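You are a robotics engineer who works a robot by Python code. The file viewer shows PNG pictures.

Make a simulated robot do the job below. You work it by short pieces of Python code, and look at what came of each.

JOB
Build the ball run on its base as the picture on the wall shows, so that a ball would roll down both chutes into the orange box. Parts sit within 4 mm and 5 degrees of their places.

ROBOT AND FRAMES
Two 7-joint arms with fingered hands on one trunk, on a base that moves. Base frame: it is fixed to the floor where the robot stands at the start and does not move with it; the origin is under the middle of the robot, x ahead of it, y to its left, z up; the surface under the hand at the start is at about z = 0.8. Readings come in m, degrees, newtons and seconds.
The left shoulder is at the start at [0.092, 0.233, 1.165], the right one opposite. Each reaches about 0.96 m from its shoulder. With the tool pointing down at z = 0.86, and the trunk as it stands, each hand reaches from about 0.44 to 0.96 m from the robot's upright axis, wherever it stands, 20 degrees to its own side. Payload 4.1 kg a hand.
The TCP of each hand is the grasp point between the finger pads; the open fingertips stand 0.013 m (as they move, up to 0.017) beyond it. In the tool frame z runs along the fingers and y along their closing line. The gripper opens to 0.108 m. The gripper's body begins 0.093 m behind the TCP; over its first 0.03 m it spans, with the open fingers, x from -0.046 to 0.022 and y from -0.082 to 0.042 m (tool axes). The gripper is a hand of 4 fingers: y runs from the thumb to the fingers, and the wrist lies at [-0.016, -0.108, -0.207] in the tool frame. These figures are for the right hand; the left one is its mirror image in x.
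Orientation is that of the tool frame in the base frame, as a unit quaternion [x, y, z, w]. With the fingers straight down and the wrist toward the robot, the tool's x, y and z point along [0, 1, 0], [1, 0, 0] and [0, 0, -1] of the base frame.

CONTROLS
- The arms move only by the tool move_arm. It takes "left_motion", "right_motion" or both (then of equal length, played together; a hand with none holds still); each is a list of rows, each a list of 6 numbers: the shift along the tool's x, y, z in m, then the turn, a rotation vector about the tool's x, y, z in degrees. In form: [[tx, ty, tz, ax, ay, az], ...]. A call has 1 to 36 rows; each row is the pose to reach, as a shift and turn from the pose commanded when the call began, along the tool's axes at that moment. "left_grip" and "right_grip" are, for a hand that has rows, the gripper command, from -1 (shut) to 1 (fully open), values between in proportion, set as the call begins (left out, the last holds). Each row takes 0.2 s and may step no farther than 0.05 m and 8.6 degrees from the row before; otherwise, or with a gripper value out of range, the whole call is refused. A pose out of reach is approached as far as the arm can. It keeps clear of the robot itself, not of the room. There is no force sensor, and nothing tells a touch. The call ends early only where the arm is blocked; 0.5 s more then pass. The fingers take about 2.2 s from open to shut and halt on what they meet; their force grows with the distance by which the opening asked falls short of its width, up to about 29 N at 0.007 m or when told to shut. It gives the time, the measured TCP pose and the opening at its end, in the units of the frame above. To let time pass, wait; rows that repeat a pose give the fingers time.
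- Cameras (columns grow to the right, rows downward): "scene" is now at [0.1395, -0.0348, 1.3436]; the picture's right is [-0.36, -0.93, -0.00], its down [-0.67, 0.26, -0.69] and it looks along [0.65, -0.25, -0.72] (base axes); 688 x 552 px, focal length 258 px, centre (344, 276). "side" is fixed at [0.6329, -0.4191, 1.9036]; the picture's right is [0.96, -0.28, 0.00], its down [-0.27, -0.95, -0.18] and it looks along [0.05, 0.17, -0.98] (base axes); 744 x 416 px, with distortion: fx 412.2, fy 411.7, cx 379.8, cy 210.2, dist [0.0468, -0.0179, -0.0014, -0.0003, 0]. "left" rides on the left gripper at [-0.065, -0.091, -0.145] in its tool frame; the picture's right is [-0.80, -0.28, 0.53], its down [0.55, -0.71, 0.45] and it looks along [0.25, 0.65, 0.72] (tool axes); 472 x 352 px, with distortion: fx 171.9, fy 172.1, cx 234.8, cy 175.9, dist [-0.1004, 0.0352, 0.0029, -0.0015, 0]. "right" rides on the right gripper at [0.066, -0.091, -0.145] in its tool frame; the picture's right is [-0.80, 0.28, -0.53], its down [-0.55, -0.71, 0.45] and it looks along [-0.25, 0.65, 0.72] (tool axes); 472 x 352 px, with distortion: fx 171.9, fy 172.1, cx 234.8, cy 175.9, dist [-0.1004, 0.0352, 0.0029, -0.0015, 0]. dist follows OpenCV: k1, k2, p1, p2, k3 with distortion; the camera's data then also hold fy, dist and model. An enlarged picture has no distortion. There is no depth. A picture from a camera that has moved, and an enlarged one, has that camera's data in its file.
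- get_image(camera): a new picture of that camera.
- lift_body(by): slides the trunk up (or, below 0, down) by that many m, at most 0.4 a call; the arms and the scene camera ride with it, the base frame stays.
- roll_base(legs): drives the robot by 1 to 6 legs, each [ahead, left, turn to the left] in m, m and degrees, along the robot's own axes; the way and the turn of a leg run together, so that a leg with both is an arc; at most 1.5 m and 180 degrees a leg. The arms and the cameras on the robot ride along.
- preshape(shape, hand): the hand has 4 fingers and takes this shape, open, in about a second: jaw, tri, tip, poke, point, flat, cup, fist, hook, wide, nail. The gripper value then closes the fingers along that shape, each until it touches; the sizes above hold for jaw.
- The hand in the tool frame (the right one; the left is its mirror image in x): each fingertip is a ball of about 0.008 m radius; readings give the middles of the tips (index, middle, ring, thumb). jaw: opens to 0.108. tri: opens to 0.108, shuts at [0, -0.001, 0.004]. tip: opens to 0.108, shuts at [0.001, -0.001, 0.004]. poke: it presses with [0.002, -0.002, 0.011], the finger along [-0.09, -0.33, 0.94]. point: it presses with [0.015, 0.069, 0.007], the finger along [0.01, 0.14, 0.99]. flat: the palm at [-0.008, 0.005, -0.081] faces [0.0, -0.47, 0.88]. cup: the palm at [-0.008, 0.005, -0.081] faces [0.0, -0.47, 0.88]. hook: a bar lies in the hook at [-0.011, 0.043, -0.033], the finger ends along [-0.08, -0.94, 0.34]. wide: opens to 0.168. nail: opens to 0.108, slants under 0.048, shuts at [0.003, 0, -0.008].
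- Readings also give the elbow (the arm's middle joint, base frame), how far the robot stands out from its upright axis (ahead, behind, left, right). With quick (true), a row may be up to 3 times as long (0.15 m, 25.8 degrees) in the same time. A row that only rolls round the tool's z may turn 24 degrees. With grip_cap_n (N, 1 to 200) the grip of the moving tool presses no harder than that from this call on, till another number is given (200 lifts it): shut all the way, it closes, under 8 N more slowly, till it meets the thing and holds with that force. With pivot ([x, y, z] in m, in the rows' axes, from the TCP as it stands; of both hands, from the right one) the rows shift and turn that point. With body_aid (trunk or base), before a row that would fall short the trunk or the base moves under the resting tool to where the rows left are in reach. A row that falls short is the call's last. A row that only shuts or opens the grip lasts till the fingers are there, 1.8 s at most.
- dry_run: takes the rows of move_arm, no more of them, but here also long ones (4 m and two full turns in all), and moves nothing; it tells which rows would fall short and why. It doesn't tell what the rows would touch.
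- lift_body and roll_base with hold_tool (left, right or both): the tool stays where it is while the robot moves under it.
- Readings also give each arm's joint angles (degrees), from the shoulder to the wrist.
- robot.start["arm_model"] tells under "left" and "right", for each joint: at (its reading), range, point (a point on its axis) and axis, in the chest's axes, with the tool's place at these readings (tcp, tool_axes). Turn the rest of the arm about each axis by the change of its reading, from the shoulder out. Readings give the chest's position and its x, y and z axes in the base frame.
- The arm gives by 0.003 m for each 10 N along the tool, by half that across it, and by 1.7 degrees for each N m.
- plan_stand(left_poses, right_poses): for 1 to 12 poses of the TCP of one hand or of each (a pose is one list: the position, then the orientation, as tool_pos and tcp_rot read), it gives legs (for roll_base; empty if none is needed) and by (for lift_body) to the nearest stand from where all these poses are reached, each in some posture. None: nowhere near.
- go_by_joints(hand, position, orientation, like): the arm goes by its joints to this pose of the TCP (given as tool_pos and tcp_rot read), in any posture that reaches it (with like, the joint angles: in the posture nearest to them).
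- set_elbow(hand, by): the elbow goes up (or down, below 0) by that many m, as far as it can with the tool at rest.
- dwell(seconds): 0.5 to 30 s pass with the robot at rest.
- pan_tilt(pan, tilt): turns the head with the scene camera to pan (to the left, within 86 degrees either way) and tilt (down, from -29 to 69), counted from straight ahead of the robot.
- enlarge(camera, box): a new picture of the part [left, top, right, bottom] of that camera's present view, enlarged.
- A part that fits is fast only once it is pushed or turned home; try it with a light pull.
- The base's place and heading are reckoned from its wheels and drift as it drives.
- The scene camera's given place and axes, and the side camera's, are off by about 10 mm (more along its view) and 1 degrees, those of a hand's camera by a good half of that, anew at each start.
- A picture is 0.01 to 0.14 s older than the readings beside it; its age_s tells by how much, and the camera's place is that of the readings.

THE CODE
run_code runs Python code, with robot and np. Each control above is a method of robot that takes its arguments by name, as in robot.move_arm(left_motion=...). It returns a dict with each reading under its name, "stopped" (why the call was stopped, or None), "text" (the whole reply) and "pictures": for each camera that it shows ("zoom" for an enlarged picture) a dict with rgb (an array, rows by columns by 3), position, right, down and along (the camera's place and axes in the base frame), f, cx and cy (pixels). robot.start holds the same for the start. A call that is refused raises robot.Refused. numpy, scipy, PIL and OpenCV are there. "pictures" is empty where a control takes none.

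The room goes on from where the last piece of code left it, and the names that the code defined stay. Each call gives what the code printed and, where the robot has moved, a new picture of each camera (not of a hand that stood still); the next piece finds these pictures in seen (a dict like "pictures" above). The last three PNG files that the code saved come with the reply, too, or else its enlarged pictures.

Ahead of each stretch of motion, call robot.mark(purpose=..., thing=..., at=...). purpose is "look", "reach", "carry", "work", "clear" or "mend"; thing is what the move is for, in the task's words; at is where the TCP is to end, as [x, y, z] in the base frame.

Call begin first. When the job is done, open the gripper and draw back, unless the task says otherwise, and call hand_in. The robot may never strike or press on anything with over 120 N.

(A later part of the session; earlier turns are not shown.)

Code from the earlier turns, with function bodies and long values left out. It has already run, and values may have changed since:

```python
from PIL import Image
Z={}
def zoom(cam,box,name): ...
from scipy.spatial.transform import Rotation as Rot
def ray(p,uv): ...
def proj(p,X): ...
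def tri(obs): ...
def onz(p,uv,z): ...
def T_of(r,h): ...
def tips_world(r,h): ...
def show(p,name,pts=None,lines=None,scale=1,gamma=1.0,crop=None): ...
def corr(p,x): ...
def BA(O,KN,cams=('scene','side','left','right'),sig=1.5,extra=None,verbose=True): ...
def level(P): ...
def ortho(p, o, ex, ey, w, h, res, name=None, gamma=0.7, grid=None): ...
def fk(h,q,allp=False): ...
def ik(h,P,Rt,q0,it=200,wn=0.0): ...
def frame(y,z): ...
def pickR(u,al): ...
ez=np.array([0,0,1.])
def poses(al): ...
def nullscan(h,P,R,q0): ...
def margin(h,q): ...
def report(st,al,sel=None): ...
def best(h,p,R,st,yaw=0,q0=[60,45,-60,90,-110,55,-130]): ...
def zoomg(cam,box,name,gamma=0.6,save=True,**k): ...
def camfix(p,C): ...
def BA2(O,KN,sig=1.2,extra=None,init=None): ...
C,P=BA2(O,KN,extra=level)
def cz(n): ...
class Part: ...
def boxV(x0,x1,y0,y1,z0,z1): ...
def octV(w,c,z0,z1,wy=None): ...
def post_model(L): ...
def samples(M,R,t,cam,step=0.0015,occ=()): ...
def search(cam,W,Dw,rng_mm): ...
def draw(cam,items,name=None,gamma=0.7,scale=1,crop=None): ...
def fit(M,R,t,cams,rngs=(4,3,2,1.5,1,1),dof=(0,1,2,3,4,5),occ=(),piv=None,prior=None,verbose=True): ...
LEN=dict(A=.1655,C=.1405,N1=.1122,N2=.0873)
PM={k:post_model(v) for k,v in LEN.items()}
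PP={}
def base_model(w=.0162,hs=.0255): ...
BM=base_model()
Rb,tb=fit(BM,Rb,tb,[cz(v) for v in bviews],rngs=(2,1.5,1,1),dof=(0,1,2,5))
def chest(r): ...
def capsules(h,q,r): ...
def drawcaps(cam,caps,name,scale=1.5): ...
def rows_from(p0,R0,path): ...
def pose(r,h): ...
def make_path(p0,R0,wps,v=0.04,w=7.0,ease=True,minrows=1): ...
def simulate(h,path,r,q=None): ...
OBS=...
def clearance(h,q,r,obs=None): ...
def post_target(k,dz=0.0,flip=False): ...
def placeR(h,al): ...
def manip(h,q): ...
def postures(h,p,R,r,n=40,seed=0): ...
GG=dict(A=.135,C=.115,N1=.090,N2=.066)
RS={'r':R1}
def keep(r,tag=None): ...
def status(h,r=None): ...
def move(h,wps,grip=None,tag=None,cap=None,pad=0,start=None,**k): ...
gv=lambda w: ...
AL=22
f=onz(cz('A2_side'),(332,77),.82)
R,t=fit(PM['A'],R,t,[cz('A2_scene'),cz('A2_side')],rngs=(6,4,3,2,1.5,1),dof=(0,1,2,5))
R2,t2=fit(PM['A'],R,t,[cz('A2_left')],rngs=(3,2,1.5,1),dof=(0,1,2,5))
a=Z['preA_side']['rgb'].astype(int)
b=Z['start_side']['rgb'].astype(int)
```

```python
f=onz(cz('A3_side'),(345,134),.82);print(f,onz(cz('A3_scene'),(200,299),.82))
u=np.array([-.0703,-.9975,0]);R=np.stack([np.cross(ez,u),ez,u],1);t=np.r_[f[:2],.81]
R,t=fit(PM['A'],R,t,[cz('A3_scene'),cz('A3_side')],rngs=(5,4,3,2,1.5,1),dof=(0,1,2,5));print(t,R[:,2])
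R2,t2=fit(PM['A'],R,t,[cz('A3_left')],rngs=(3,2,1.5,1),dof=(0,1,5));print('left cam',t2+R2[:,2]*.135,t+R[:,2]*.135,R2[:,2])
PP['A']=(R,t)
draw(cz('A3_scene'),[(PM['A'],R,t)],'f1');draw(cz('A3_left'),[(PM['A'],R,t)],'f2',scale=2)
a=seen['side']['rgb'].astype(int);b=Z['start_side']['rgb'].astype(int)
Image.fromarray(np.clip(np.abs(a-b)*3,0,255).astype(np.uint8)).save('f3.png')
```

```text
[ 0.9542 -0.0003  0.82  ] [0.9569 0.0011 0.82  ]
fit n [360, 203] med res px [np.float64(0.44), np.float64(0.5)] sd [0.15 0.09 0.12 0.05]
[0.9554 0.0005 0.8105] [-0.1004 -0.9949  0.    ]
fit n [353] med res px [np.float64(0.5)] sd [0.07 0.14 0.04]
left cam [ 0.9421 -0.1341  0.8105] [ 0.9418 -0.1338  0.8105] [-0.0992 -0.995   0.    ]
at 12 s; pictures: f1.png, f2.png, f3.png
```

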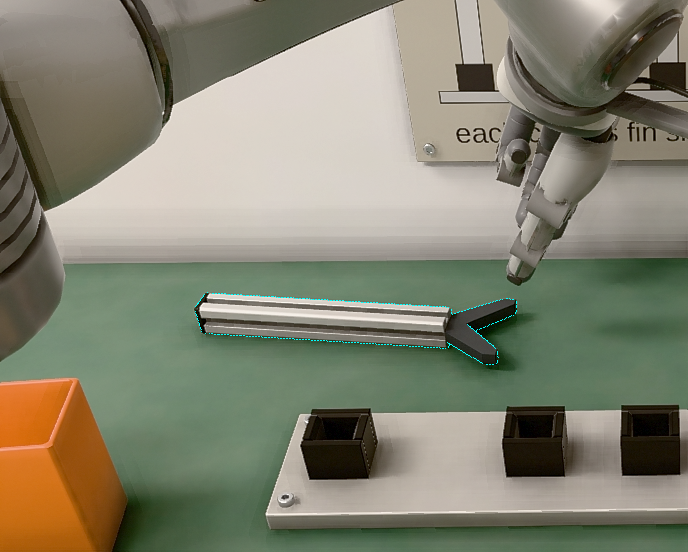

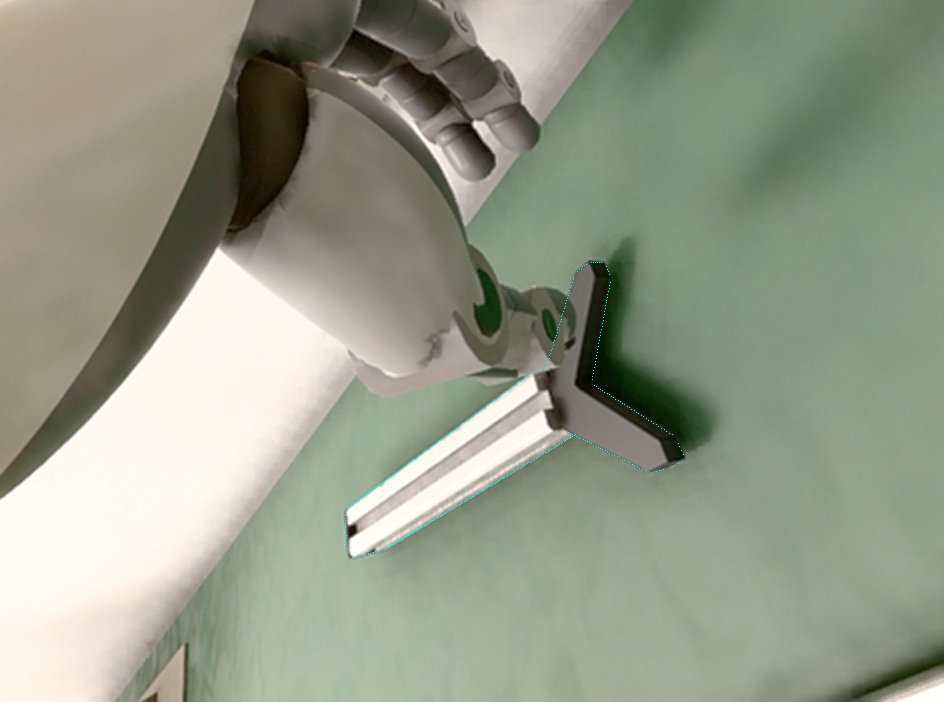

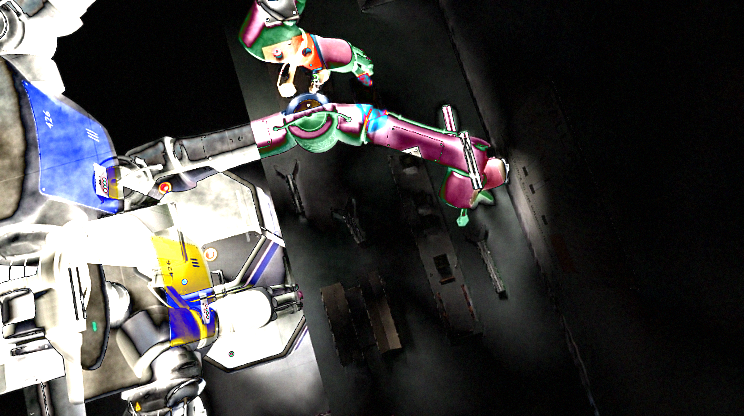

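```python
Rp,tp_=PP['A'];pg=tp_+Rp[:,2]*GG['A'];pg[2]=.8165;Rg=pickR(Rp[:,2],AL)
robot.mark(purpose='reach',thing='tallest post',at=pg.tolist())
r=move('left',[(pg+[0.001,-.004,.03],Rg),(pg,Rg)],v=0.03)
tp=tips_world(r,'left');print(tp)
def autobox(cam,X,half,minw=0):
    q=camfix(dict(keepimg(cam),ep=1),C);X=np.atleast_2d(X)
    uv=proj(q,np.vstack([X+d for d in np.vstack([np.eye(3),-np.eye(3)])*half]));h,w=q['rgb'].shape[:2]
    lo=uv.min(0);hi=uv.max(0);c=(lo+hi)/2;s=np.maximum((hi-lo)/2,[w/12,h/12])
    b=np.r_[c-s,c+s];b=np.clip(b,0,[w,h,w,h]);return b.round().astype(int).tolist()
def keepimg(cam):
    p=robot.get_image(camera=cam)['pictures'][cam];p['cam']=cam;p['ep']=1;return p
def look(cam,X,name,half=0.02):
    zoomg(cam,autobox(cam,X,half),name,save=False);return cz(name)
def overlay(q,items,name,pts=None,scale=1.3,gamma=.7):
    q2=dict(q);q2['rgb']=draw(q,items,gamma=gamma);show(q2,name,pts=pts,scale=scale)
q=look('scene',[tp_,pg+[0,-.06,.04]],'A4_scene');overlay(q,[(PM['A'],Rp,tp_)],'f1',tp)
q=look('left',[pg+[0,.03,0],pg+[0,-.06,0]],'A4_left',.04);overlay(q,[(PM['A'],Rp,tp_)],'f2',tp,scale=2)
```

```text
rows 5 err mm [-3.  -0.1  0.6] deg [-0.06 -0.28  0.01]
left pos [0.9388, -0.1339, 0.8171] rot [0.728, 0.659, 0.143, -0.126] gap 0.0451 q [83.3, 38.7, -75.1, 60.6, -126.8, 66.9, -145.8] chest [0.1201, -0.3178, 1.0545] t 13.2
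   tips [[-0.0092, 0.0307, 0.0041], [0.0102, 0.0299, 0.0048], [0.0267, -0.0073, -0.0598], [0.0028, -0.0308, 0.0027]]
[[ 0.9687 -0.1439  0.81  ]
 [ 0.9697 -0.1257  0.8166]
 [ 0.9315 -0.1308  0.8825]
 [ 0.9085 -0.1272  0.8155]]
at 13 s; pictures: scene, left, side, f1.png, f2.png
```

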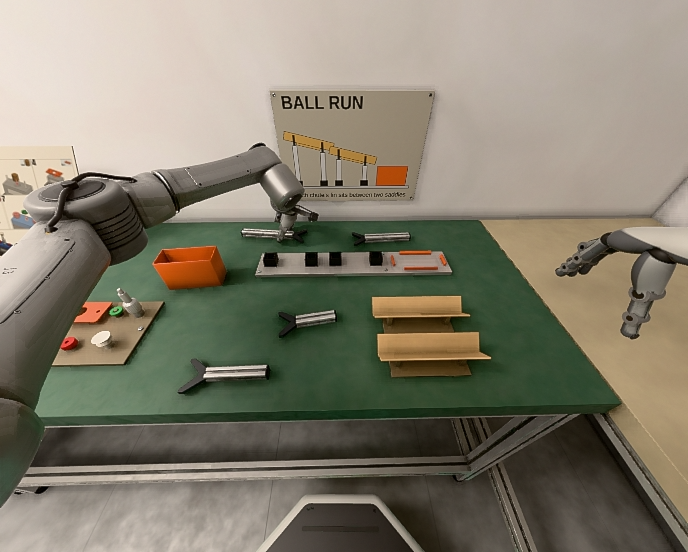

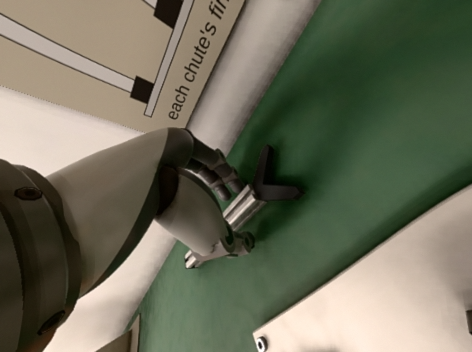

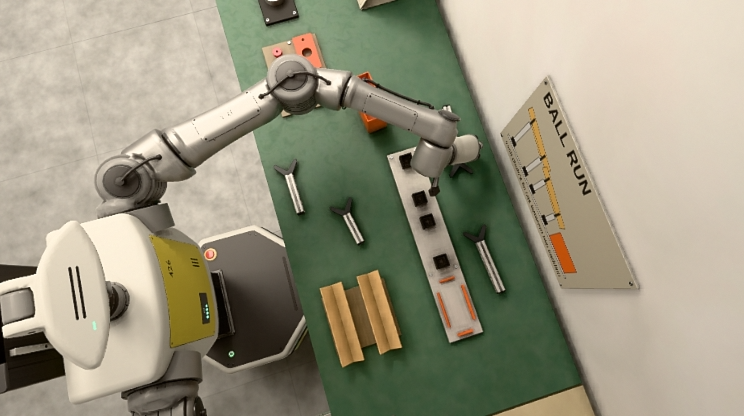

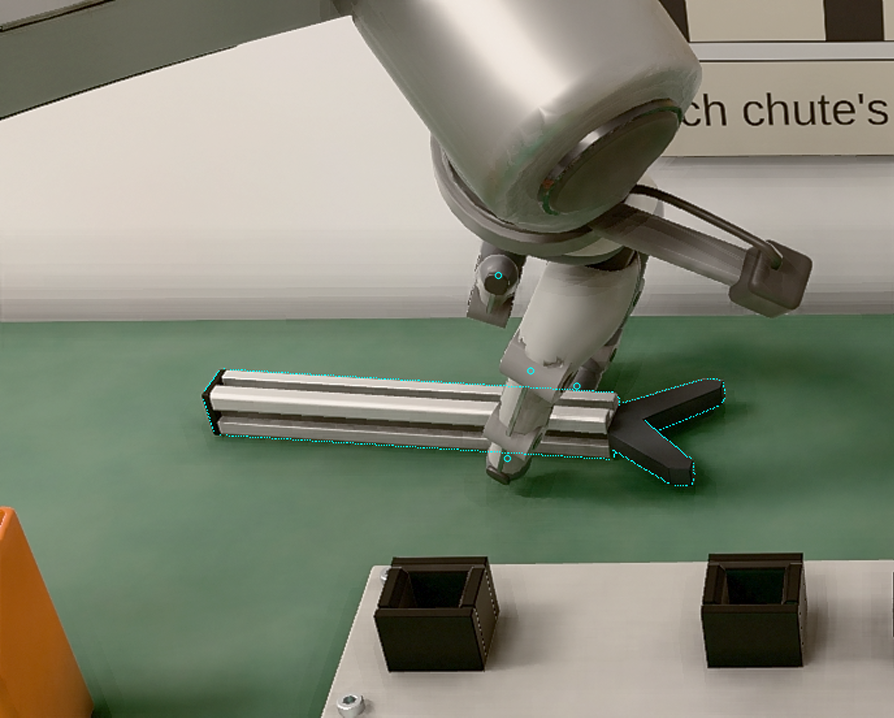

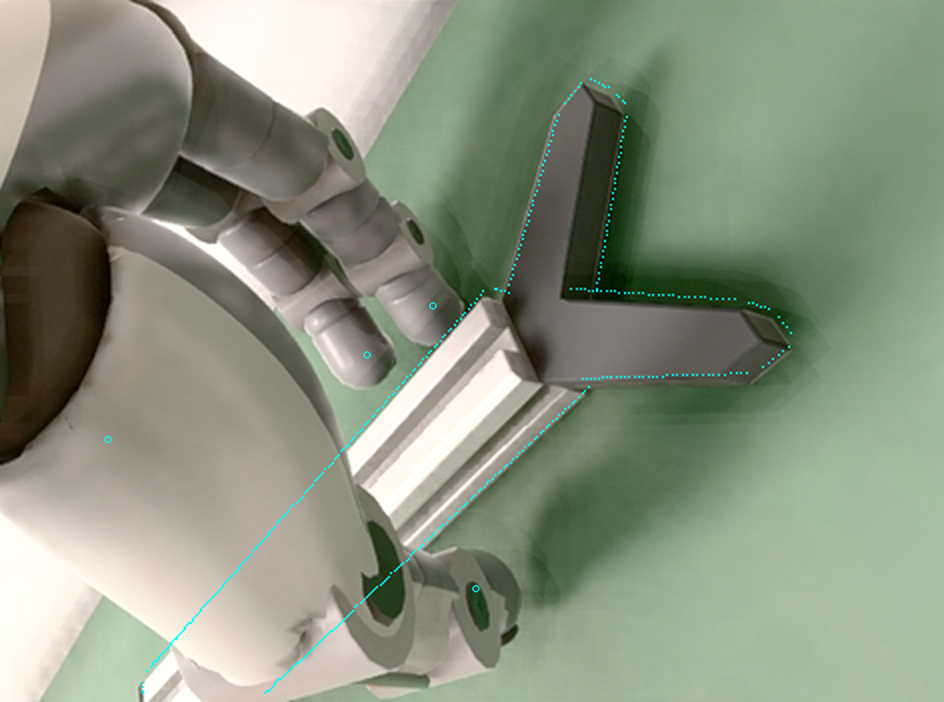

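```python
p0,R0=pose(RS['r'],'left')
row=np.r_[R0.T@np.array([.002,0,-.0005]),0,0,0].tolist()
r=keep(robot.move_arm(left_motion=[row]*4,left_grip=-1));status('left')
tp=tips_world(r,'left');print(tp)
q1=look('scene',[tp_,pg+[0,-.06,.04]],'A5_scene');q2=look('left',[pg+[0,.03,0],pg+[0,-.06,0]],'A5_left',.04)
R,t=fit(PM['A'],Rp,tp_,[q1],rngs=(3,2,1.5,1),dof=(0,1,5));print(t,R[:,2])
overlay(q1,[(PM['A'],R,t)],'f1',tp);overlay(q2,[(PM['A'],R,t)],'f2',tp,scale=2)
```

```text
left pos [0.9404, -0.1335, 0.8175] rot [0.728, 0.659, 0.142, -0.126] gap 0.0181 q [83.3, 38.4, -75.0, 59.9, -126.7, 66.6, -146.2] chest [0.1201, -0.3179, 1.0544] t 14.4
   tips [[-0.0082, 0.0165, 0.0042], [0.0102, 0.0159, 0.0037], [0.0267, -0.0073, -0.0598], [0.0012, -0.0183, 0.0034]]
[[ 0.9562 -0.1412  0.8106]
 [ 0.9573 -0.1243  0.8179]
 [ 0.9331 -0.1303  0.8829]
 [ 0.9224 -0.1293  0.8147]]
fit n [345] med res px [np.float64(0.44)] sd [0.08 0.08 0.05]
[0.9549 0.0004 0.8105] [-0.105  -0.9944  0.    ]
at 14 s; pictures: scene, left, side, f1.png, f2.png
```

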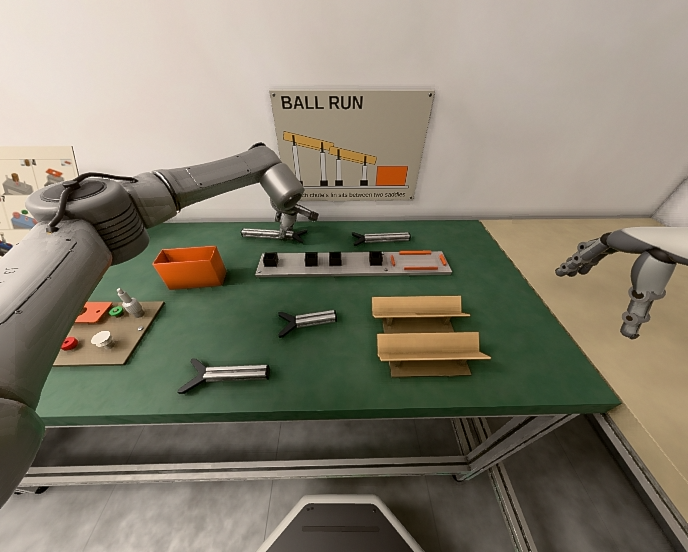

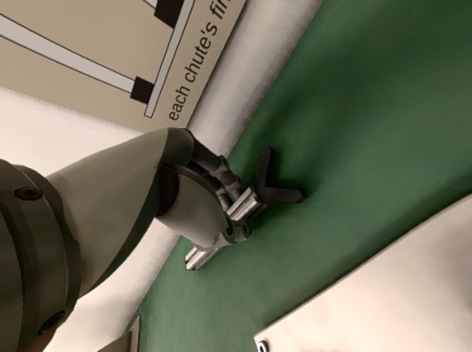

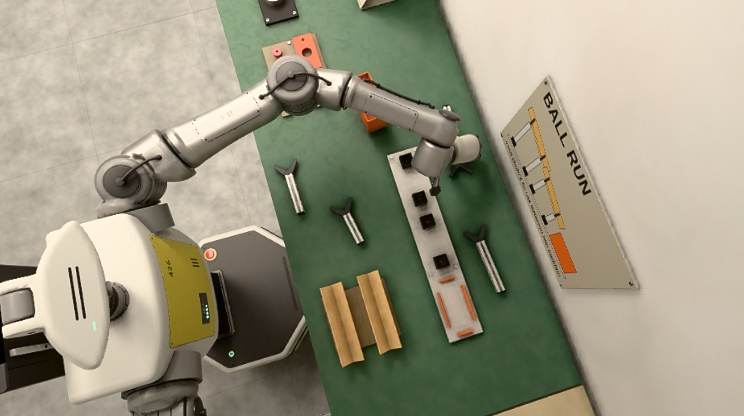

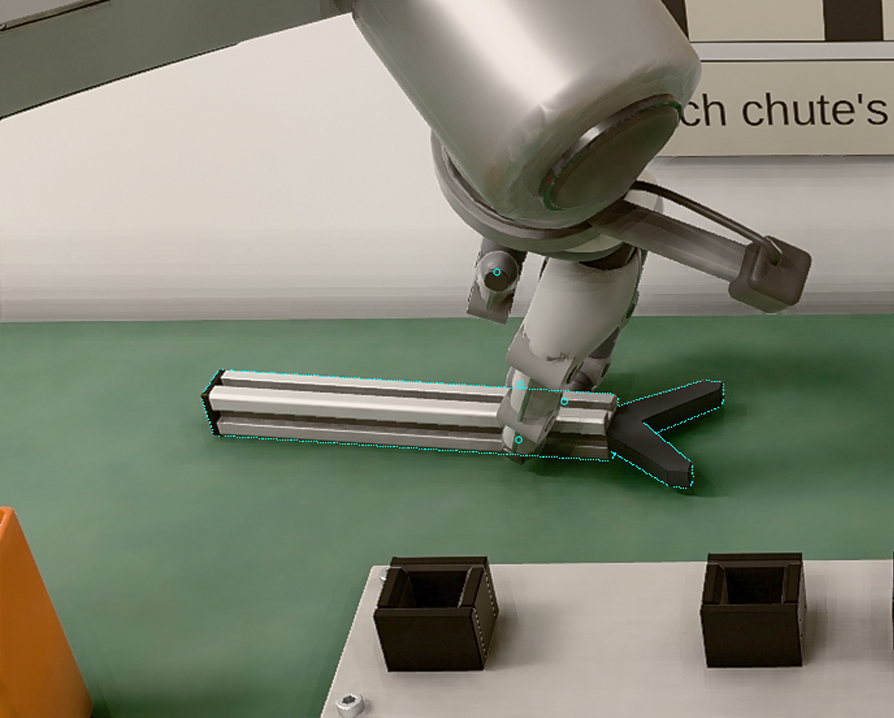

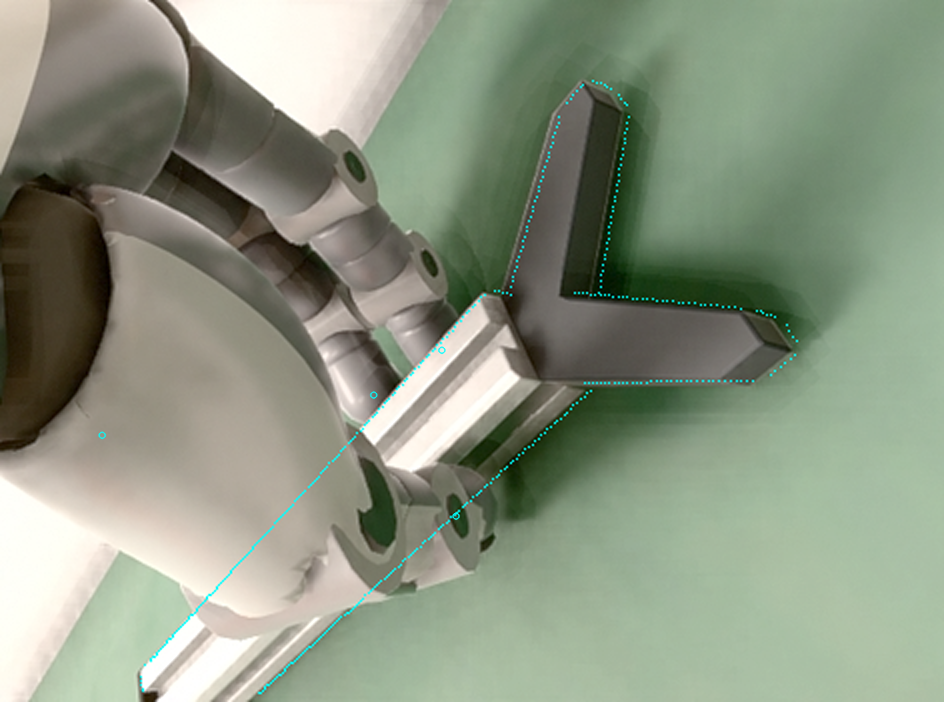

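```python
def rel(r,h,R,t):
    p,Rt=pose(r,h);return Rt.T@R,Rt.T@(t-p)
def held(r,h,G):
    p,Rt=pose(r,h);return Rt@G[0],p+Rt@G[1]
def tool_for(G,R,t):
    Rt=R@G[0].T;return t-Rt@G[1],Rt
G=rel(RS['r'],'left',R,t)
def best_target(G,k,dz,h,al=22):
    c=[tool_for(G,*post_target(k,dz,f)) for f in (False,True)]
    f=int(np.argmax([np.trace(x[1].T@placeR(h,al)) for x in c]));return c[f],bool(f)
def sweep(h,qa,qb,G,M,r,n=16,obs=None):
    c,Rc=chest(r);V=np.vstack([p.V for p in M])
    for s in np.linspace(0,1,n):
        q=np.array(qa)+s*(np.array(qb)-qa);p,Rt=fk(h,q);p=Rc@p+c;Rt=Rc@Rt
        W=(V@G[0].T+G[1])@Rt.T+p;d={}
        for k,B in (obs or OBS).items():
            lo=np.array(B[0::2]);hi=np.array(B[1::2]);d[k]=np.linalg.norm(np.maximum(0,np.maximum(lo-W,W-hi)),axis=1).min()
        k=min(d,key=d.get);print('%.2f'%s,p.round(3),'foot',(Rt@G[1]+p).round(3),k,d[k].round(3),clearance(h,q,r,obs))
(ph,Rh),flip=best_target(G,0,0.05,'left');print(ph,flip)
p0,R0=pose(RS['r'],'left');lift=p0+[-0.02,-0.01,.12]
qa=simulate('left',make_path(p0,R0,[(lift,R0)]),RS['r'])[-1][0]
c,Rc=chest(RS['r']);qb,e,mg=ik('left',Rc.T@(ph-c),Rc.T@Rh,[107,71,-126,91,-131,-24,-47]);print(qa.round(0),qb.round(0),e)
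sweep('left',qa,qb,G,PM['A'],RS['r'])
robot.mark(purpose='carry',thing='tallest post to the first socket',at=(ph-ez*.05).tolist())
r=move('left',[(p0+[0,0,.02],R0),(lift,R0)],v=0.035)
Rq,tq=held(r,'left',G)
q1=look('scene',[tq,tq+Rq[:,2]*.2],'A6_scene');q2=look('left',[tq+Rq[:,2]*.10,tq+Rq[:,2]*.2],'A6_left',.04)
R,t=fit(PM['A'],Rq,tq,[q1,q2],rngs=(4,3,2,1.5,1));print(t-tq,Rot.from_matrix(R@Rq.T).as_rotvec(degrees=True))
overlay(q1,[(PM['A'],R,t)],'f1');overlay(q2,[(PM['A'],R,t)],'f2',scale=2)
```

```text
[ 0.8008 -0.1177  0.9964] False
[  92.   42.  -72.   64. -121.   76. -150.] [ 115.   72. -130.   92. -133.  -26.  -39.] 1.416247276181635e-05
0.00 [ 0.92  -0.144  0.937] foot [ 0.935 -0.01   0.93 ] wall 0.104 (np.float64(0.144), ('hand', 'wall'))
0.07 [ 0.938 -0.143  0.946] foot [ 0.951 -0.009  0.932] wall 0.084 (np.float64(0.14), ('hand', 'wall'))
0.13 [ 0.953 -0.142  0.956] foot [ 0.967 -0.01   0.933] wall 0.068 (np.float64(0.138), ('hand', 'wall'))
0.20 [ 0.964 -0.143  0.965] foot [ 0.981 -0.013  0.932] wall 0.057 (np.float64(0.138), ('hand', 'wall'))
0.27 [ 0.971 -0.144  0.973] foot [ 0.992 -0.018  0.93 ] wall 0.045 (np.float64(0.139), ('hand', 'wall'))
0.33 [ 0.974 -0.145  0.98 ] foot [ 1.001 -0.024  0.926] wall 0.037 (np.float64(0.141), ('hand', 'wall'))
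0.40 [ 0.973 -0.146  0.985] foot [ 1.005 -0.032  0.921] wall 0.032 (np.float64(0.145), ('hand', 'wall'))
0.47 [ 0.967 -0.147  0.989] foot [ 1.005 -0.042  0.914] wall 0.033 (np.float64(0.151), ('hand', 'wall'))
0.53 [ 0.958 -0.147  0.992] foot [ 1.    -0.052  0.906] wall 0.038 (np.float64(0.159), ('hand', 'wall'))
0.60 [ 0.945 -0.147  0.994] foot [ 0.989 -0.063  0.897] wall 0.049 (np.float64(0.155), ('hand', 'box'))
0.67 [ 0.928 -0.145  0.994] foot [ 0.972 -0.075  0.888] wall 0.067 (np.float64(0.144), ('hand', 'box'))
0.73 [ 0.908 -0.142  0.994] foot [ 0.949 -0.086  0.878] table 0.071 (np.float64(0.133), ('hand', 'box'))
0.80 [ 0.884 -0.138  0.994] foot [ 0.92  -0.097  0.87 ] table 0.064 (np.float64(0.123), ('hand', 'box'))
0.87 [ 0.859 -0.132  0.994] foot [ 0.885 -0.108  0.864] sockets 0.056 (np.float64(0.115), ('hand', 'box'))
0.93 [ 0.831 -0.125  0.995] foot [ 0.845 -0.117  0.861] sockets 0.024 (np.float64(0.109), ('hand', 'box'))
1.00 [ 0.801 -0.118  0.996] foot [ 0.801 -0.125  0.862] sockets 0.024 (np.float64(0.103), ('hand', 'box'))
rows 5 err mm [ 1.3 -2.4  0.2] deg [-0.08  0.08  0.01]
left pos [0.9217, -0.1459, 0.9377] rot [0.728, 0.659, 0.141, -0.126] gap 0.0141 q [92.2, 42.5, -73.0, 64.3, -120.4, 75.7, -149.2] chest [0.1202, -0.318, 1.0543] t 15.9
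   tips [[-0.0102, 0.0141, 0.0043], [0.0083, 0.0145, 0.004], [0.0272, -0.0047, -0.0708], [0.0, -0.0152, 0.0026]]
fit n [228, 238] med res px [np.float64(0.7), np.float64(0.94)] sd [0.16 0.09 0.12 0.07 0.15 0.07]
[ 0.0043  0.0003 -0.0041] [-2.5038  3.1788 -1.6278]
at 16 s; pictures: scene, left, side, f1.png, f2.png
```

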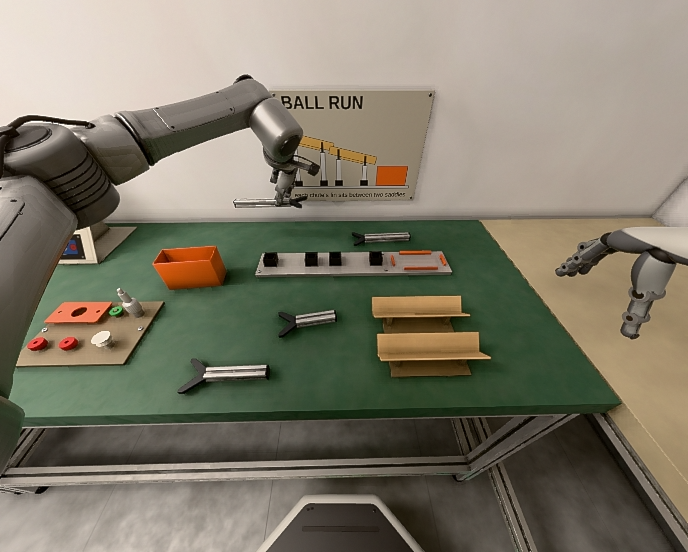

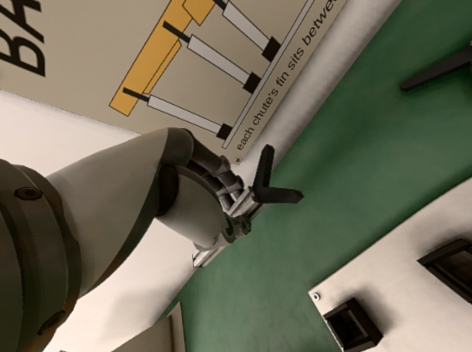

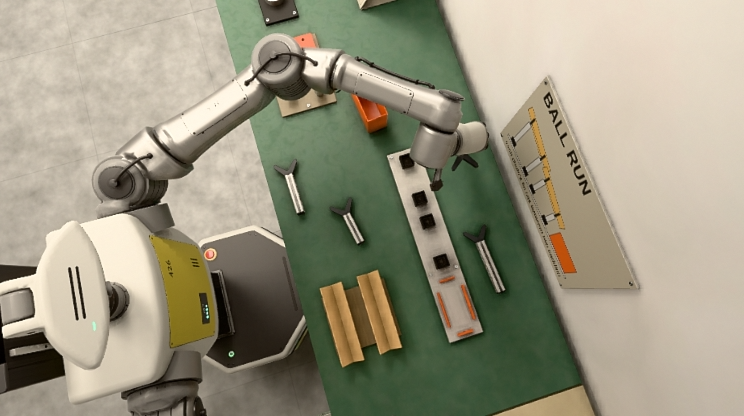

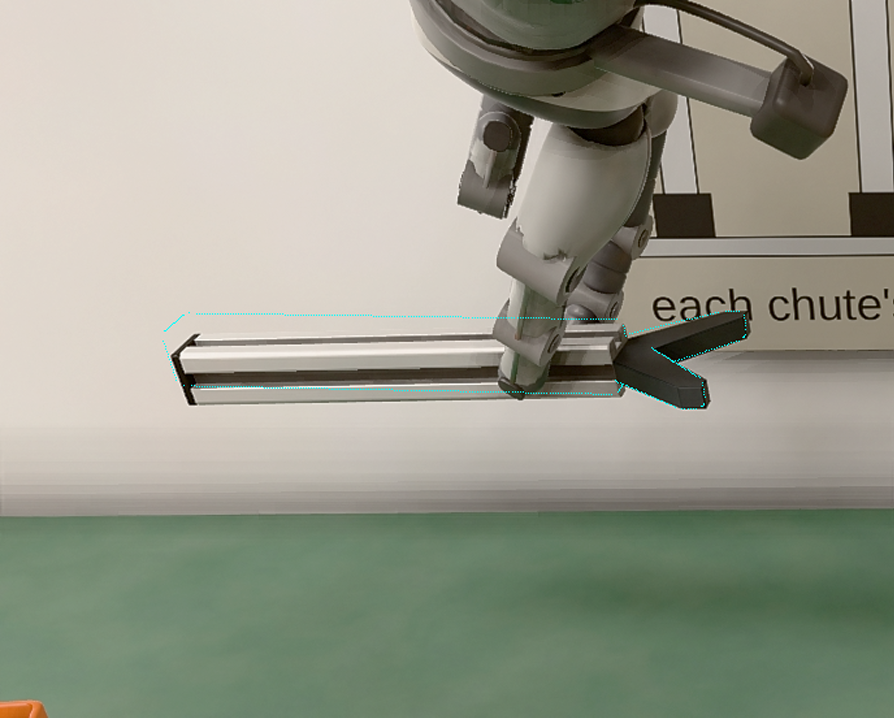

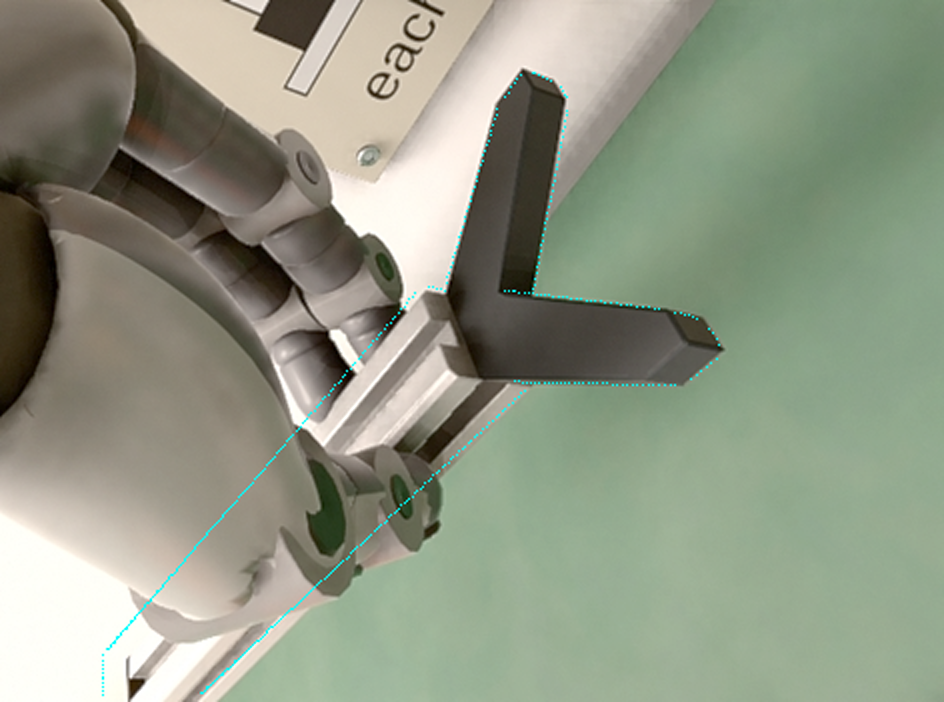

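```python
def score(M,R,t,cams,occ=()):
    s=0;n=0
    for c in cams:
        Pp,D=samples(M,R,t,c,occ=occ)
        if len(Pp)<3: continue
        m,nn,ok,w,pxmm=search(c,Pp@R.T+t,D@R.T,1.5);d=((proj(c,Pp@R.T+t)-m)*nn).sum(1)/max(0.8,0.4*pxmm)
        s+=(np.exp(-.5*d*d)*ok*w).sum();n+=len(Pp)
    return s/n
def multifit(M,R,t,cams,piv,n=14,sr=4,st=1.5,dof=(0,1,2,3,4,5),occ=(),seed=1):
    rng=np.random.default_rng(seed);out=[];c0=R@np.array(piv)+t;mk=np.isin(np.arange(6),dof)
    for i in range(n):
        v=rng.normal(size=6)*np.r_[[st*1e-3]*3,[np.radians(sr)]*3]*mk*(i>0);dR=Rot.from_rotvec(v[3:]).as_matrix()
        R2,t2=fit(M,dR@R,dR@(t-c0)+c0+v[:3],cams,rngs=(6,4,3,2,1.2),dof=dof,occ=occ,verbose=False)
        out.append((score(M,R2,t2,cams,occ),R2,t2))
    out.sort(key=lambda x:-x[0]);print('scores',[round(float(o[0]),2) for o in out[:6]])
    return fit(M,out[0][1],out[0][2],cams,rngs=(1.2,1,1),dof=dof,occ=occ)
R,t=multifit(PM['A'],R,t,[q1,q2],[0,0,.135],n=10);print(t-tq,Rot.from_matrix(R@Rq.T).as_rotvec(degrees=True))
tp=tips_world(RS['r'],'left');print('tips in post frame mm',((tp-t)@R*1000).round(1))
overlay(q1,[(PM['A'],R,t)],'f1',tp);overlay(q2,[(PM['A'],R,t)],'f2',tp,scale=2)
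```

```text
scores [0.51, 0.51, 0.47, 0.35, 0.34, 0.34]
fit n [305, 259] med res px [np.float64(0.35), np.float64(0.83)] sd [0.1  0.1  0.07 0.04 0.14 0.06]
[ 0.0039 -0.0003 -0.012 ] [-4.7427  4.0735 -1.6179]
tips in post frame mm [[ 13.6  -0.8 142.8]
 [ 12.9   7.8 126.4]
 [-10.8  81.6 144.2]
 [-16.3   3.3 135.3]]
at 16 s; pictures: f1.png, f2.png
```

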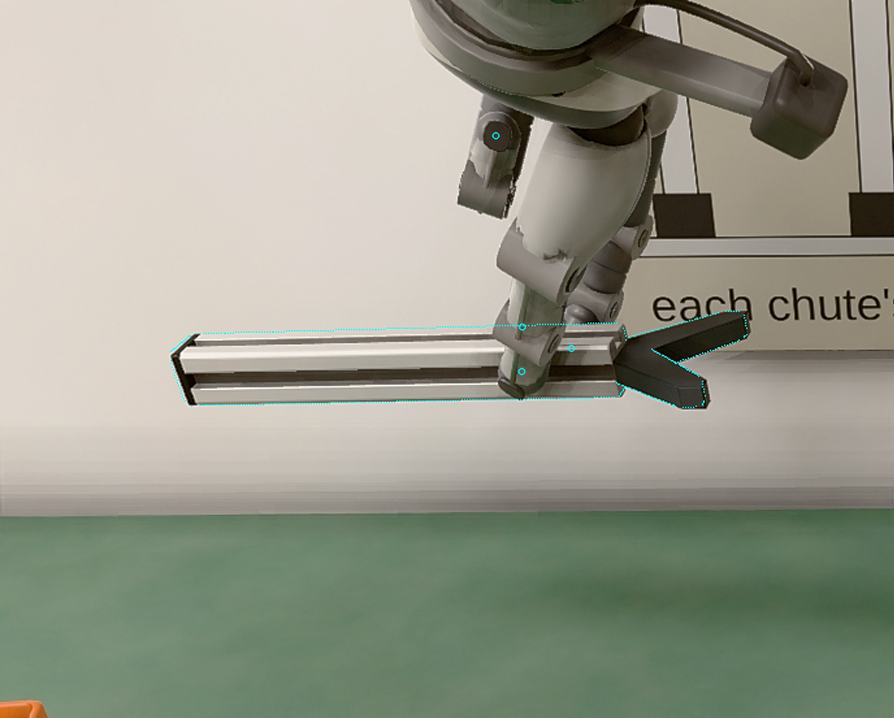

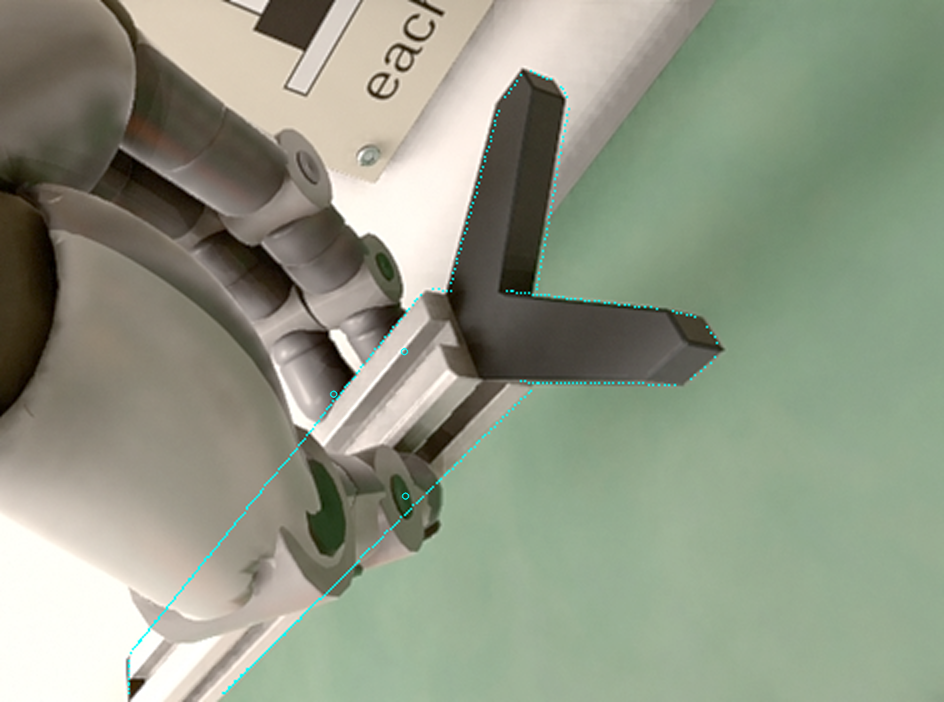

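```python
G=rel(RS['r'],'left',R,t)
(ph,Rh),flip=best_target(G,0,0.052,'left');print(ph,flip,Rh)
c,Rc=chest(RS['r']);qa=np.array(RS['r']['left_joint angles'])
L=nullscan('left',Rc.T@(ph-c),Rc.T@Rh,[115,72,-130,92,-133,-26,-39])
for q in L: print(q.round(0),margin('left',q).round(0),manip('left',q).round(3),clearance('left',q,RS['r']))
qb=max(L,key=lambda q:margin('left',q))
sweep('left',qa,qb,G,PM['A'],RS['r'],n=11)
```

```text
[ 0.7999 -0.1181  0.9998] False [[-0.0682  0.9953  0.0676]
 [ 0.4509  0.0912 -0.8879]
 [-0.89   -0.0301 -0.455 ]]
[ 125.   68. -143.   94. -125.  -24.  -43.] 4.0 0.082 (np.float64(0.119), ('hand', 'box'))
[ 123.   69. -139.   94. -130.  -22.  -40.] 8.0 0.082 (np.float64(0.119), ('hand', 'box'))
[ 121.   71. -135.   95. -135.  -19.  -36.] 12.0 0.082 (np.float64(0.119), ('hand', 'box'))
[ 120.   72. -132.   96. -140.  -17.  -32.] 15.0 0.083 (np.float64(0.119), ('hand', 'box'))
[ 119.   73. -129.   97. -145.  -16.  -27.] 18.0 0.084 (np.float64(0.119), ('hand', 'box'))
[ 117.   74. -126.   98. -151.  -14.  -23.] 13.0 0.085 (np.float64(0.119), ('hand', 'box'))
[ 116.   75. -123.   99. -156.  -13.  -18.] 8.0 0.086 (np.float64(0.119), ('hand', 'box'))
[ 115.   76. -121.  100. -162.  -11.  -13.] 2.0 0.086 (np.float64(0.119), ('hand', 'box'))
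0.00 [ 0.919 -0.143  0.94 ] foot [ 0.938 -0.009  0.921] wall 0.102 (np.float64(0.146), ('hand', 'wall'))
0.10 [ 0.944 -0.139  0.958] foot [ 0.962 -0.007  0.93 ] wall 0.077 (np.float64(0.143), ('hand', 'wall'))
0.20 [ 0.962 -0.138  0.977] foot [ 0.983 -0.01   0.936] wall 0.055 (np.float64(0.143), ('hand', 'wall'))
0.30 [ 0.971 -0.138  0.993] foot [ 1.    -0.017  0.938] wall 0.037 (np.float64(0.146), ('hand', 'wall'))
0.40 [ 0.971 -0.14   1.005] foot [ 1.009 -0.029  0.936] wall 0.028 (np.float64(0.152), ('hand', 'wall'))
0.50 [ 0.962 -0.141  1.013] foot [ 1.008 -0.044  0.929] wall 0.03 (np.float64(0.162), ('hand', 'wall'))
0.60 [ 0.944 -0.14   1.016] foot [ 0.994 -0.061  0.918] wall 0.044 (np.float64(0.172), ('hand', 'box'))
0.70 [ 0.917 -0.138  1.015] foot [ 0.966 -0.079  0.902] wall 0.072 (np.float64(0.157), ('hand', 'box'))
0.80 [ 0.884 -0.134  1.011] foot [ 0.924 -0.096  0.886] table 0.081 (np.float64(0.143), ('hand', 'box'))
0.90 [ 0.844 -0.127  1.005] foot [ 0.869 -0.112  0.872] sockets 0.047 (np.float64(0.131), ('hand', 'box'))
1.00 [ 0.8   -0.118  1.   ] foot [ 0.801 -0.125  0.864] sockets 0.026 (np.float64(0.119), ('hand', 'box'))
at 16 s; pictures: none, as the robot has not moved
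```

```python
def slerp(Ra,Rb_,s): return Ra@Rot.from_rotvec(s*Rot.from_matrix(Ra.T@Rb_).as_rotvec()).as_matrix()
p0,R0=pose(RS['r'],'left')
r=move('left',[(p0+[-.05,.008,.02],slerp(R0,Rh,.15))],v=0.035)
def gbj(h,p,R,like):
    r=keep(robot.go_by_joints(hand=h,position=list(map(float,p)),orientation=Rot.from_matrix(R).as_quat().tolist(),like=list(map(float,like))))
    p2,R2=pose(r,h);print('err mm',((p2-p)*1000).round(1),Rot.from_matrix(R2@R.T).as_rotvec(degrees=True).round(2));status(h);return r
qb=[120,72,-132,96,-140,-17,-32]
r=gbj('left',ph,Rh,qb)
Rq,tq=held(r,'left',G)
def see_post(k,h,G,name,i,hand=True):
    Rq,tq=held(RS['r'],h,G);top=tq+Rq[:,2]*(LEN[k]+.03);s=post_target(i)[1]
    qs=[look('scene',[s,tq,top],name+'_scene'),look('side',[s,tq,top],name+'_side',.04)]
    if hand: qs.append(look(h,[tq,top],name+'_hand',.04))
    return Rq,tq,qs
Rq,tq,qs=see_post('A','left',G,'A7',0)
for j,q in enumerate(qs): overlay(q,[(PM['A'],Rq,tq),(BM,Rb,tb)],'f%d'%(j+1),scale=1.4 if j<2 else 2)
```

```text
rows 3 err mm [-0.6  1.8 -0.1] deg [0.2  0.27 0.21]
left pos [0.8711, -0.1361, 0.9576] rot [0.728, 0.681, 0.063, -0.051] gap 0.0145 q [88.7, 52.5, -66.7, 77.6, -113.8, 76.0, -141.3] chest [0.1201, -0.3181, 1.0544] t 17.2
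   tips [[-0.0102, 0.0141, 0.0043], [0.0094, 0.0138, 0.0046], [0.0271, -0.0042, -0.0711], [-0.0002, -0.0154, 0.0016]]
Traceback (most recent call last):
  File "code41", line 9, in <module>
    r=gbj('left',ph,Rh,qb)
  File "code41", line 6, in gbj
    r=keep(robot.go_by_joints(hand=h,position=list(map(float,p)),orientation=Rot.from_matrix(R).as_quat().tolist(),like=list(map(float,like))))
           ~~~~~~~~~~~~~~~~~~^^^^^^^^^^^^^^^^^^^^^^^^^^^^^^^^^^^^^^^^^^^^^^^^^^^^^^^^^^^^^^^^^^^^^^^^^^^^^^^^^^^^^^^^^^^^^^^^^^^^^^^^^^^^^^^^^
Refused: it found no way there; nothing moved
at 17 s; pictures: scene, left, side
```

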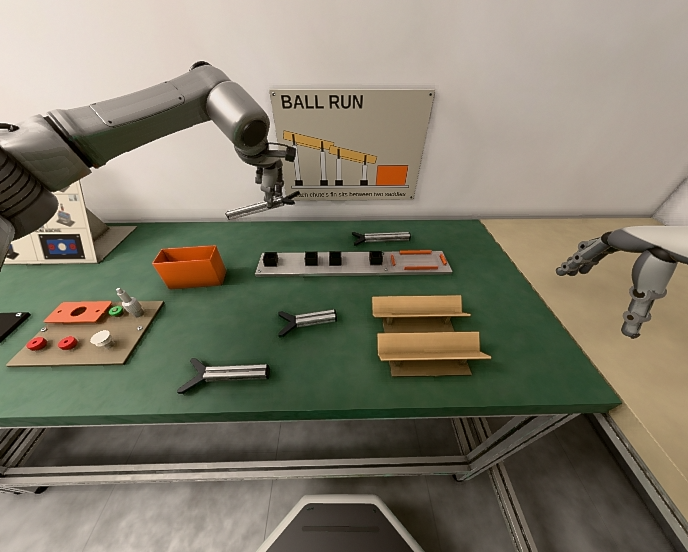

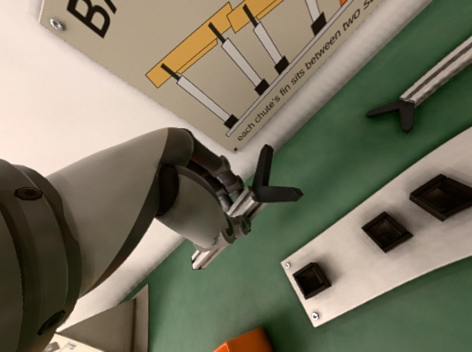

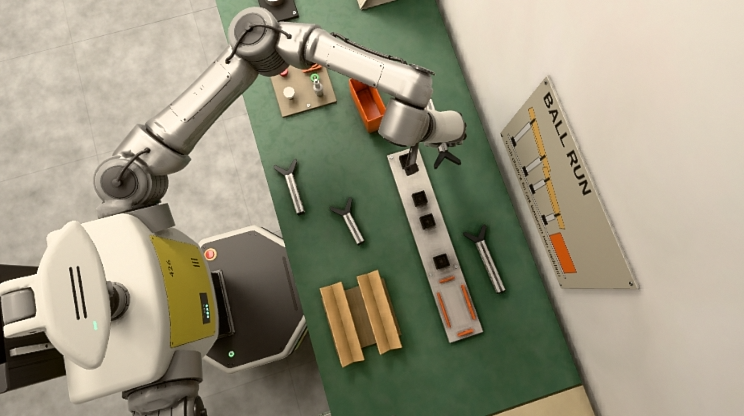

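```python
r=RS['r'];p0,R0=pose(r,'left');c,Rc=chest(r)
path=make_path(p0,R0,[(0.4*p0+0.6*ph+[0,0,.015],slerp(R0,Rh,.6)),(ph,Rh)])
sim=simulate('left',path+[(ph-ez*.026,Rh),(ph-ez*.052,Rh)],r)
for (q,e) in sim[::2]+sim[-2:]: print(q.round(0),round(e,4),clearance('left',q,r),capsules('left',q,r)[1][1].round(2))
for dz in (0,-.052):
  print('dz',dz)
  for q in nullscan('left',Rc.T@(ph+ez*dz-c),Rc.T@Rh,sim[-1][0])[::2]:
    if clearance('left',q,r)[0]>0: print('ns',q.round(0),clearance('left',q,r),capsules('left',q,r)[1][1].round(2))
print(robot.dry_run(left_motion=rows_from(p0,R0,path+[(ph-ez*.026,Rh),(ph-ez*.052,Rh)]))['text'])
```

```text
[  88.   53.  -65.   77. -112.   75. -141.] 0.0 (np.float64(0.162), ('elbow', 'peg')) [0.53 0.11 1.15]
[  85.   57.  -62.   79. -107.   71. -139.] 0.0 (np.float64(0.159), ('elbow', 'peg')) [0.52 0.14 1.15]
[  80.   61.  -57.   81. -101.   66. -137.] 0.0 (np.float64(0.154), ('elbow', 'peg')) [0.5  0.16 1.13]
[  74.   65.  -52.   84.  -94.   60. -135.] 0.0 (np.float64(0.149), ('elbow', 'knobs')) [0.47 0.19 1.11]
[  66.   68.  -47.   87.  -87.   51. -133.] 0.0 (np.float64(0.126), ('elbow', 'knobs')) [0.45 0.22 1.08]
[  58.   69.  -42.   89.  -80.   44. -133.] 0.0 (np.float64(0.107), ('elbow', 'knobs')) [0.43 0.23 1.06]
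[  51.   69.  -38.   91.  -75.   38. -134.] 0.0 (np.float64(0.093), ('elbow', 'knobs')) [0.41 0.24 1.03]
[  46.   68.  -37.   92.  -73.   34. -136.] 0.0 (np.float64(0.079), ('elbow', 'knobs')) [0.4  0.24 1.01]
[  46.   68.  -37.   92.  -73.   34. -136.] 0.0 (np.float64(0.079), ('elbow', 'knobs')) [0.4  0.24 1.01]
[  43.   66.  -37.   92.  -73.   33. -139.] 0.0 (np.float64(0.056), ('fore', 'peg')) [0.4  0.24 0.99]
dz 0
ns [  75.   81.  -84.  100.  -23.   12. -170.] (np.float64(0.095), ('drum', 'peg')) [0.4  0.24 1.14]
ns [  71.   80.  -78.   98.  -33.   15. -161.] (np.float64(0.099), ('drum', 'box')) [0.4  0.24 1.13]
ns [  66.   79.  -70.   96.  -43.   18. -153.] (np.float64(0.104), ('drum', 'box')) [0.4  0.25 1.11]
ns [  61.   77.  -61.   95.  -52.   22. -146.] (np.float64(0.109), ('drum', 'box')) [0.4  0.25 1.09]
ns [  56.   74.  -52.   93.  -61.   27. -141.] (np.float64(0.113), ('drum', 'box')) [0.4  0.25 1.07]
ns [  51.   71.  -42.   92.  -69.   33. -136.] (np.float64(0.103), ('elbow', 'knobs')) [0.4  0.25 1.04]
ns [  46.   66.  -32.   92.  -76.   39. -133.] (np.float64(0.074), ('elbow', 'knobs')) [0.41 0.24 1.01]
ns [  43.   61.  -22.   91.  -84.   47. -131.] (np.float64(0.043), ('elbow', 'knobs')) [0.41 0.23 0.97]
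ns [  40.   54.  -13.   91.  -91.   55. -131.] (np.float64(0.014), ('elbow', 'knobs')) [0.42 0.21 0.93]
dz -0.052
ns [  63.   77.  -75.   98.  -31.   12. -169.] (np.float64(0.046), ('drum', 'box')) [0.41 0.25 1.09]
ns [  59.   76.  -68.   96.  -41.   15. -160.] (np.float64(0.049), ('drum', 'box')) [0.41 0.25 1.08]
ns [  55.   74.  -60.   94.  -51.   19. -152.] (np.float64(0.053), ('drum', 'box')) [0.4  0.25 1.06]
ns [  50.   72.  -51.   93.  -60.   24. -146.] (np.float64(0.057), ('drum', 'box')) [0.4  0.25 1.04]
ns [  45.   68.  -42.   92.  -69.   29. -141.] (np.float64(0.06), ('fore', 'peg')) [0.4  0.25 1.01]
ns [  41.   64.  -32.   91.  -77.   36. -137.] (np.float64(0.05), ('fore', 'peg')) [0.4  0.24 0.98]
ns [  38.   58.  -22.   91.  -84.   43. -136.] (np.float64(0.032), ('elbow', 'table')) [0.4  0.23 0.94]
every row is in reach
left fingertips at the last pose, as now bent (base frame): [[0.815, -0.124, 0.954], [0.814, -0.116, 0.937], [0.789, -0.042, 0.955], [0.785, -0.12, 0.947]]
at 17 s; pictures: scene, side
```

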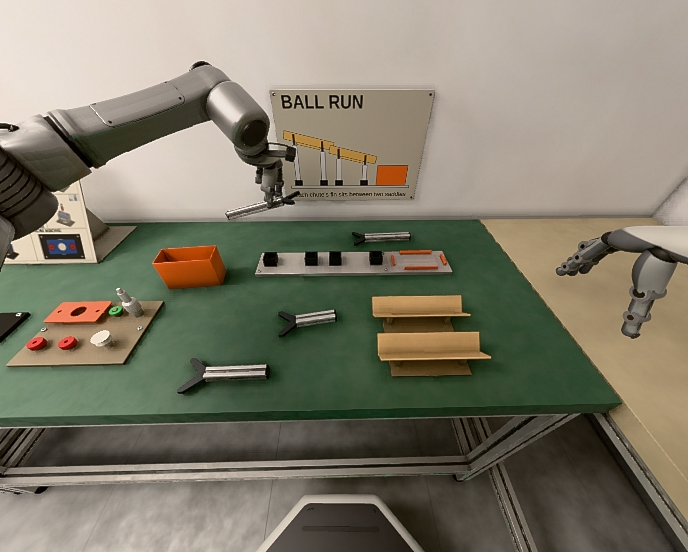

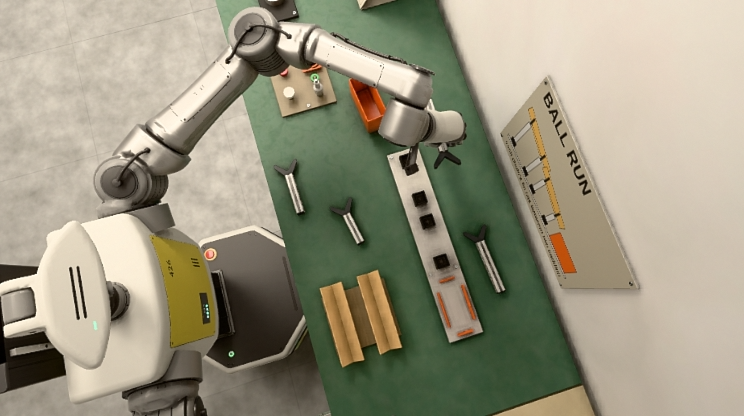

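```python
(ph,Rh),flip=best_target(G,0,0.042,'left')
wps=[(0.4*p0+0.6*ph+[0,0,.02],slerp(R0,Rh,.6)),(ph,Rh)]
print(np.array([p+R_@G[1] for p,R_ in make_path(p0,R0,wps)]).round(3)[::2])
r=move('left',wps)
print(clearance('left',np.array(r['left_joint angles']),r))
def see_post(k,h,G,name,i,hand=True):
    Rq,tq=held(RS['r'],h,G);top=tq+Rq[:,2]*(LEN[k]+.03);s=post_target(i)[1]
    qs=[look('scene',[s,tq,top],name+'_scene'),look('side',[s,tq,top],name+'_side',.04)]
    if hand: qs.append(look(h,[tq,top],name+'_hand',.04))
    return Rq,tq,qs
Rq,tq,qs=see_post('A','left',G,'A7',0)
for j,q in enumerate(qs): overlay(q,[(PM['A'],Rq,tq),(BM,Rb,tb)],'f%d'%(j+1),scale=1.4 if j<2 else 2)
```

```text
[[ 0.881 -0.011  0.908]
 [ 0.87  -0.019  0.902]
 [ 0.856 -0.032  0.893]
 [ 0.841 -0.052  0.882]
 [ 0.826 -0.076  0.869]
 [ 0.814 -0.099  0.861]
 [ 0.805 -0.118  0.856]]
rows 14 err mm [ 1.   2.1 -0.9] deg [ 0.11 -0.23 -0.16]
left pos [0.8009, -0.116, 0.9889] rot [0.571, 0.634, -0.36, 0.377] gap 0.0142 q [46.5, 68.7, -36.1, 92.6, -72.4, 35.2, -135.6] chest [0.1204, -0.3171, 1.0527] t 20.6
   tips [[-0.0102, 0.0141, 0.0043], [0.0084, 0.0143, 0.0038], [0.0271, -0.0042, -0.0711], [-0.0003, -0.016, 0.0018]]
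(np.float64(0.084), ('elbow', 'knobs'))
at 21 s; pictures: scene, left, side, f1.png, f2.png, f3.png
```

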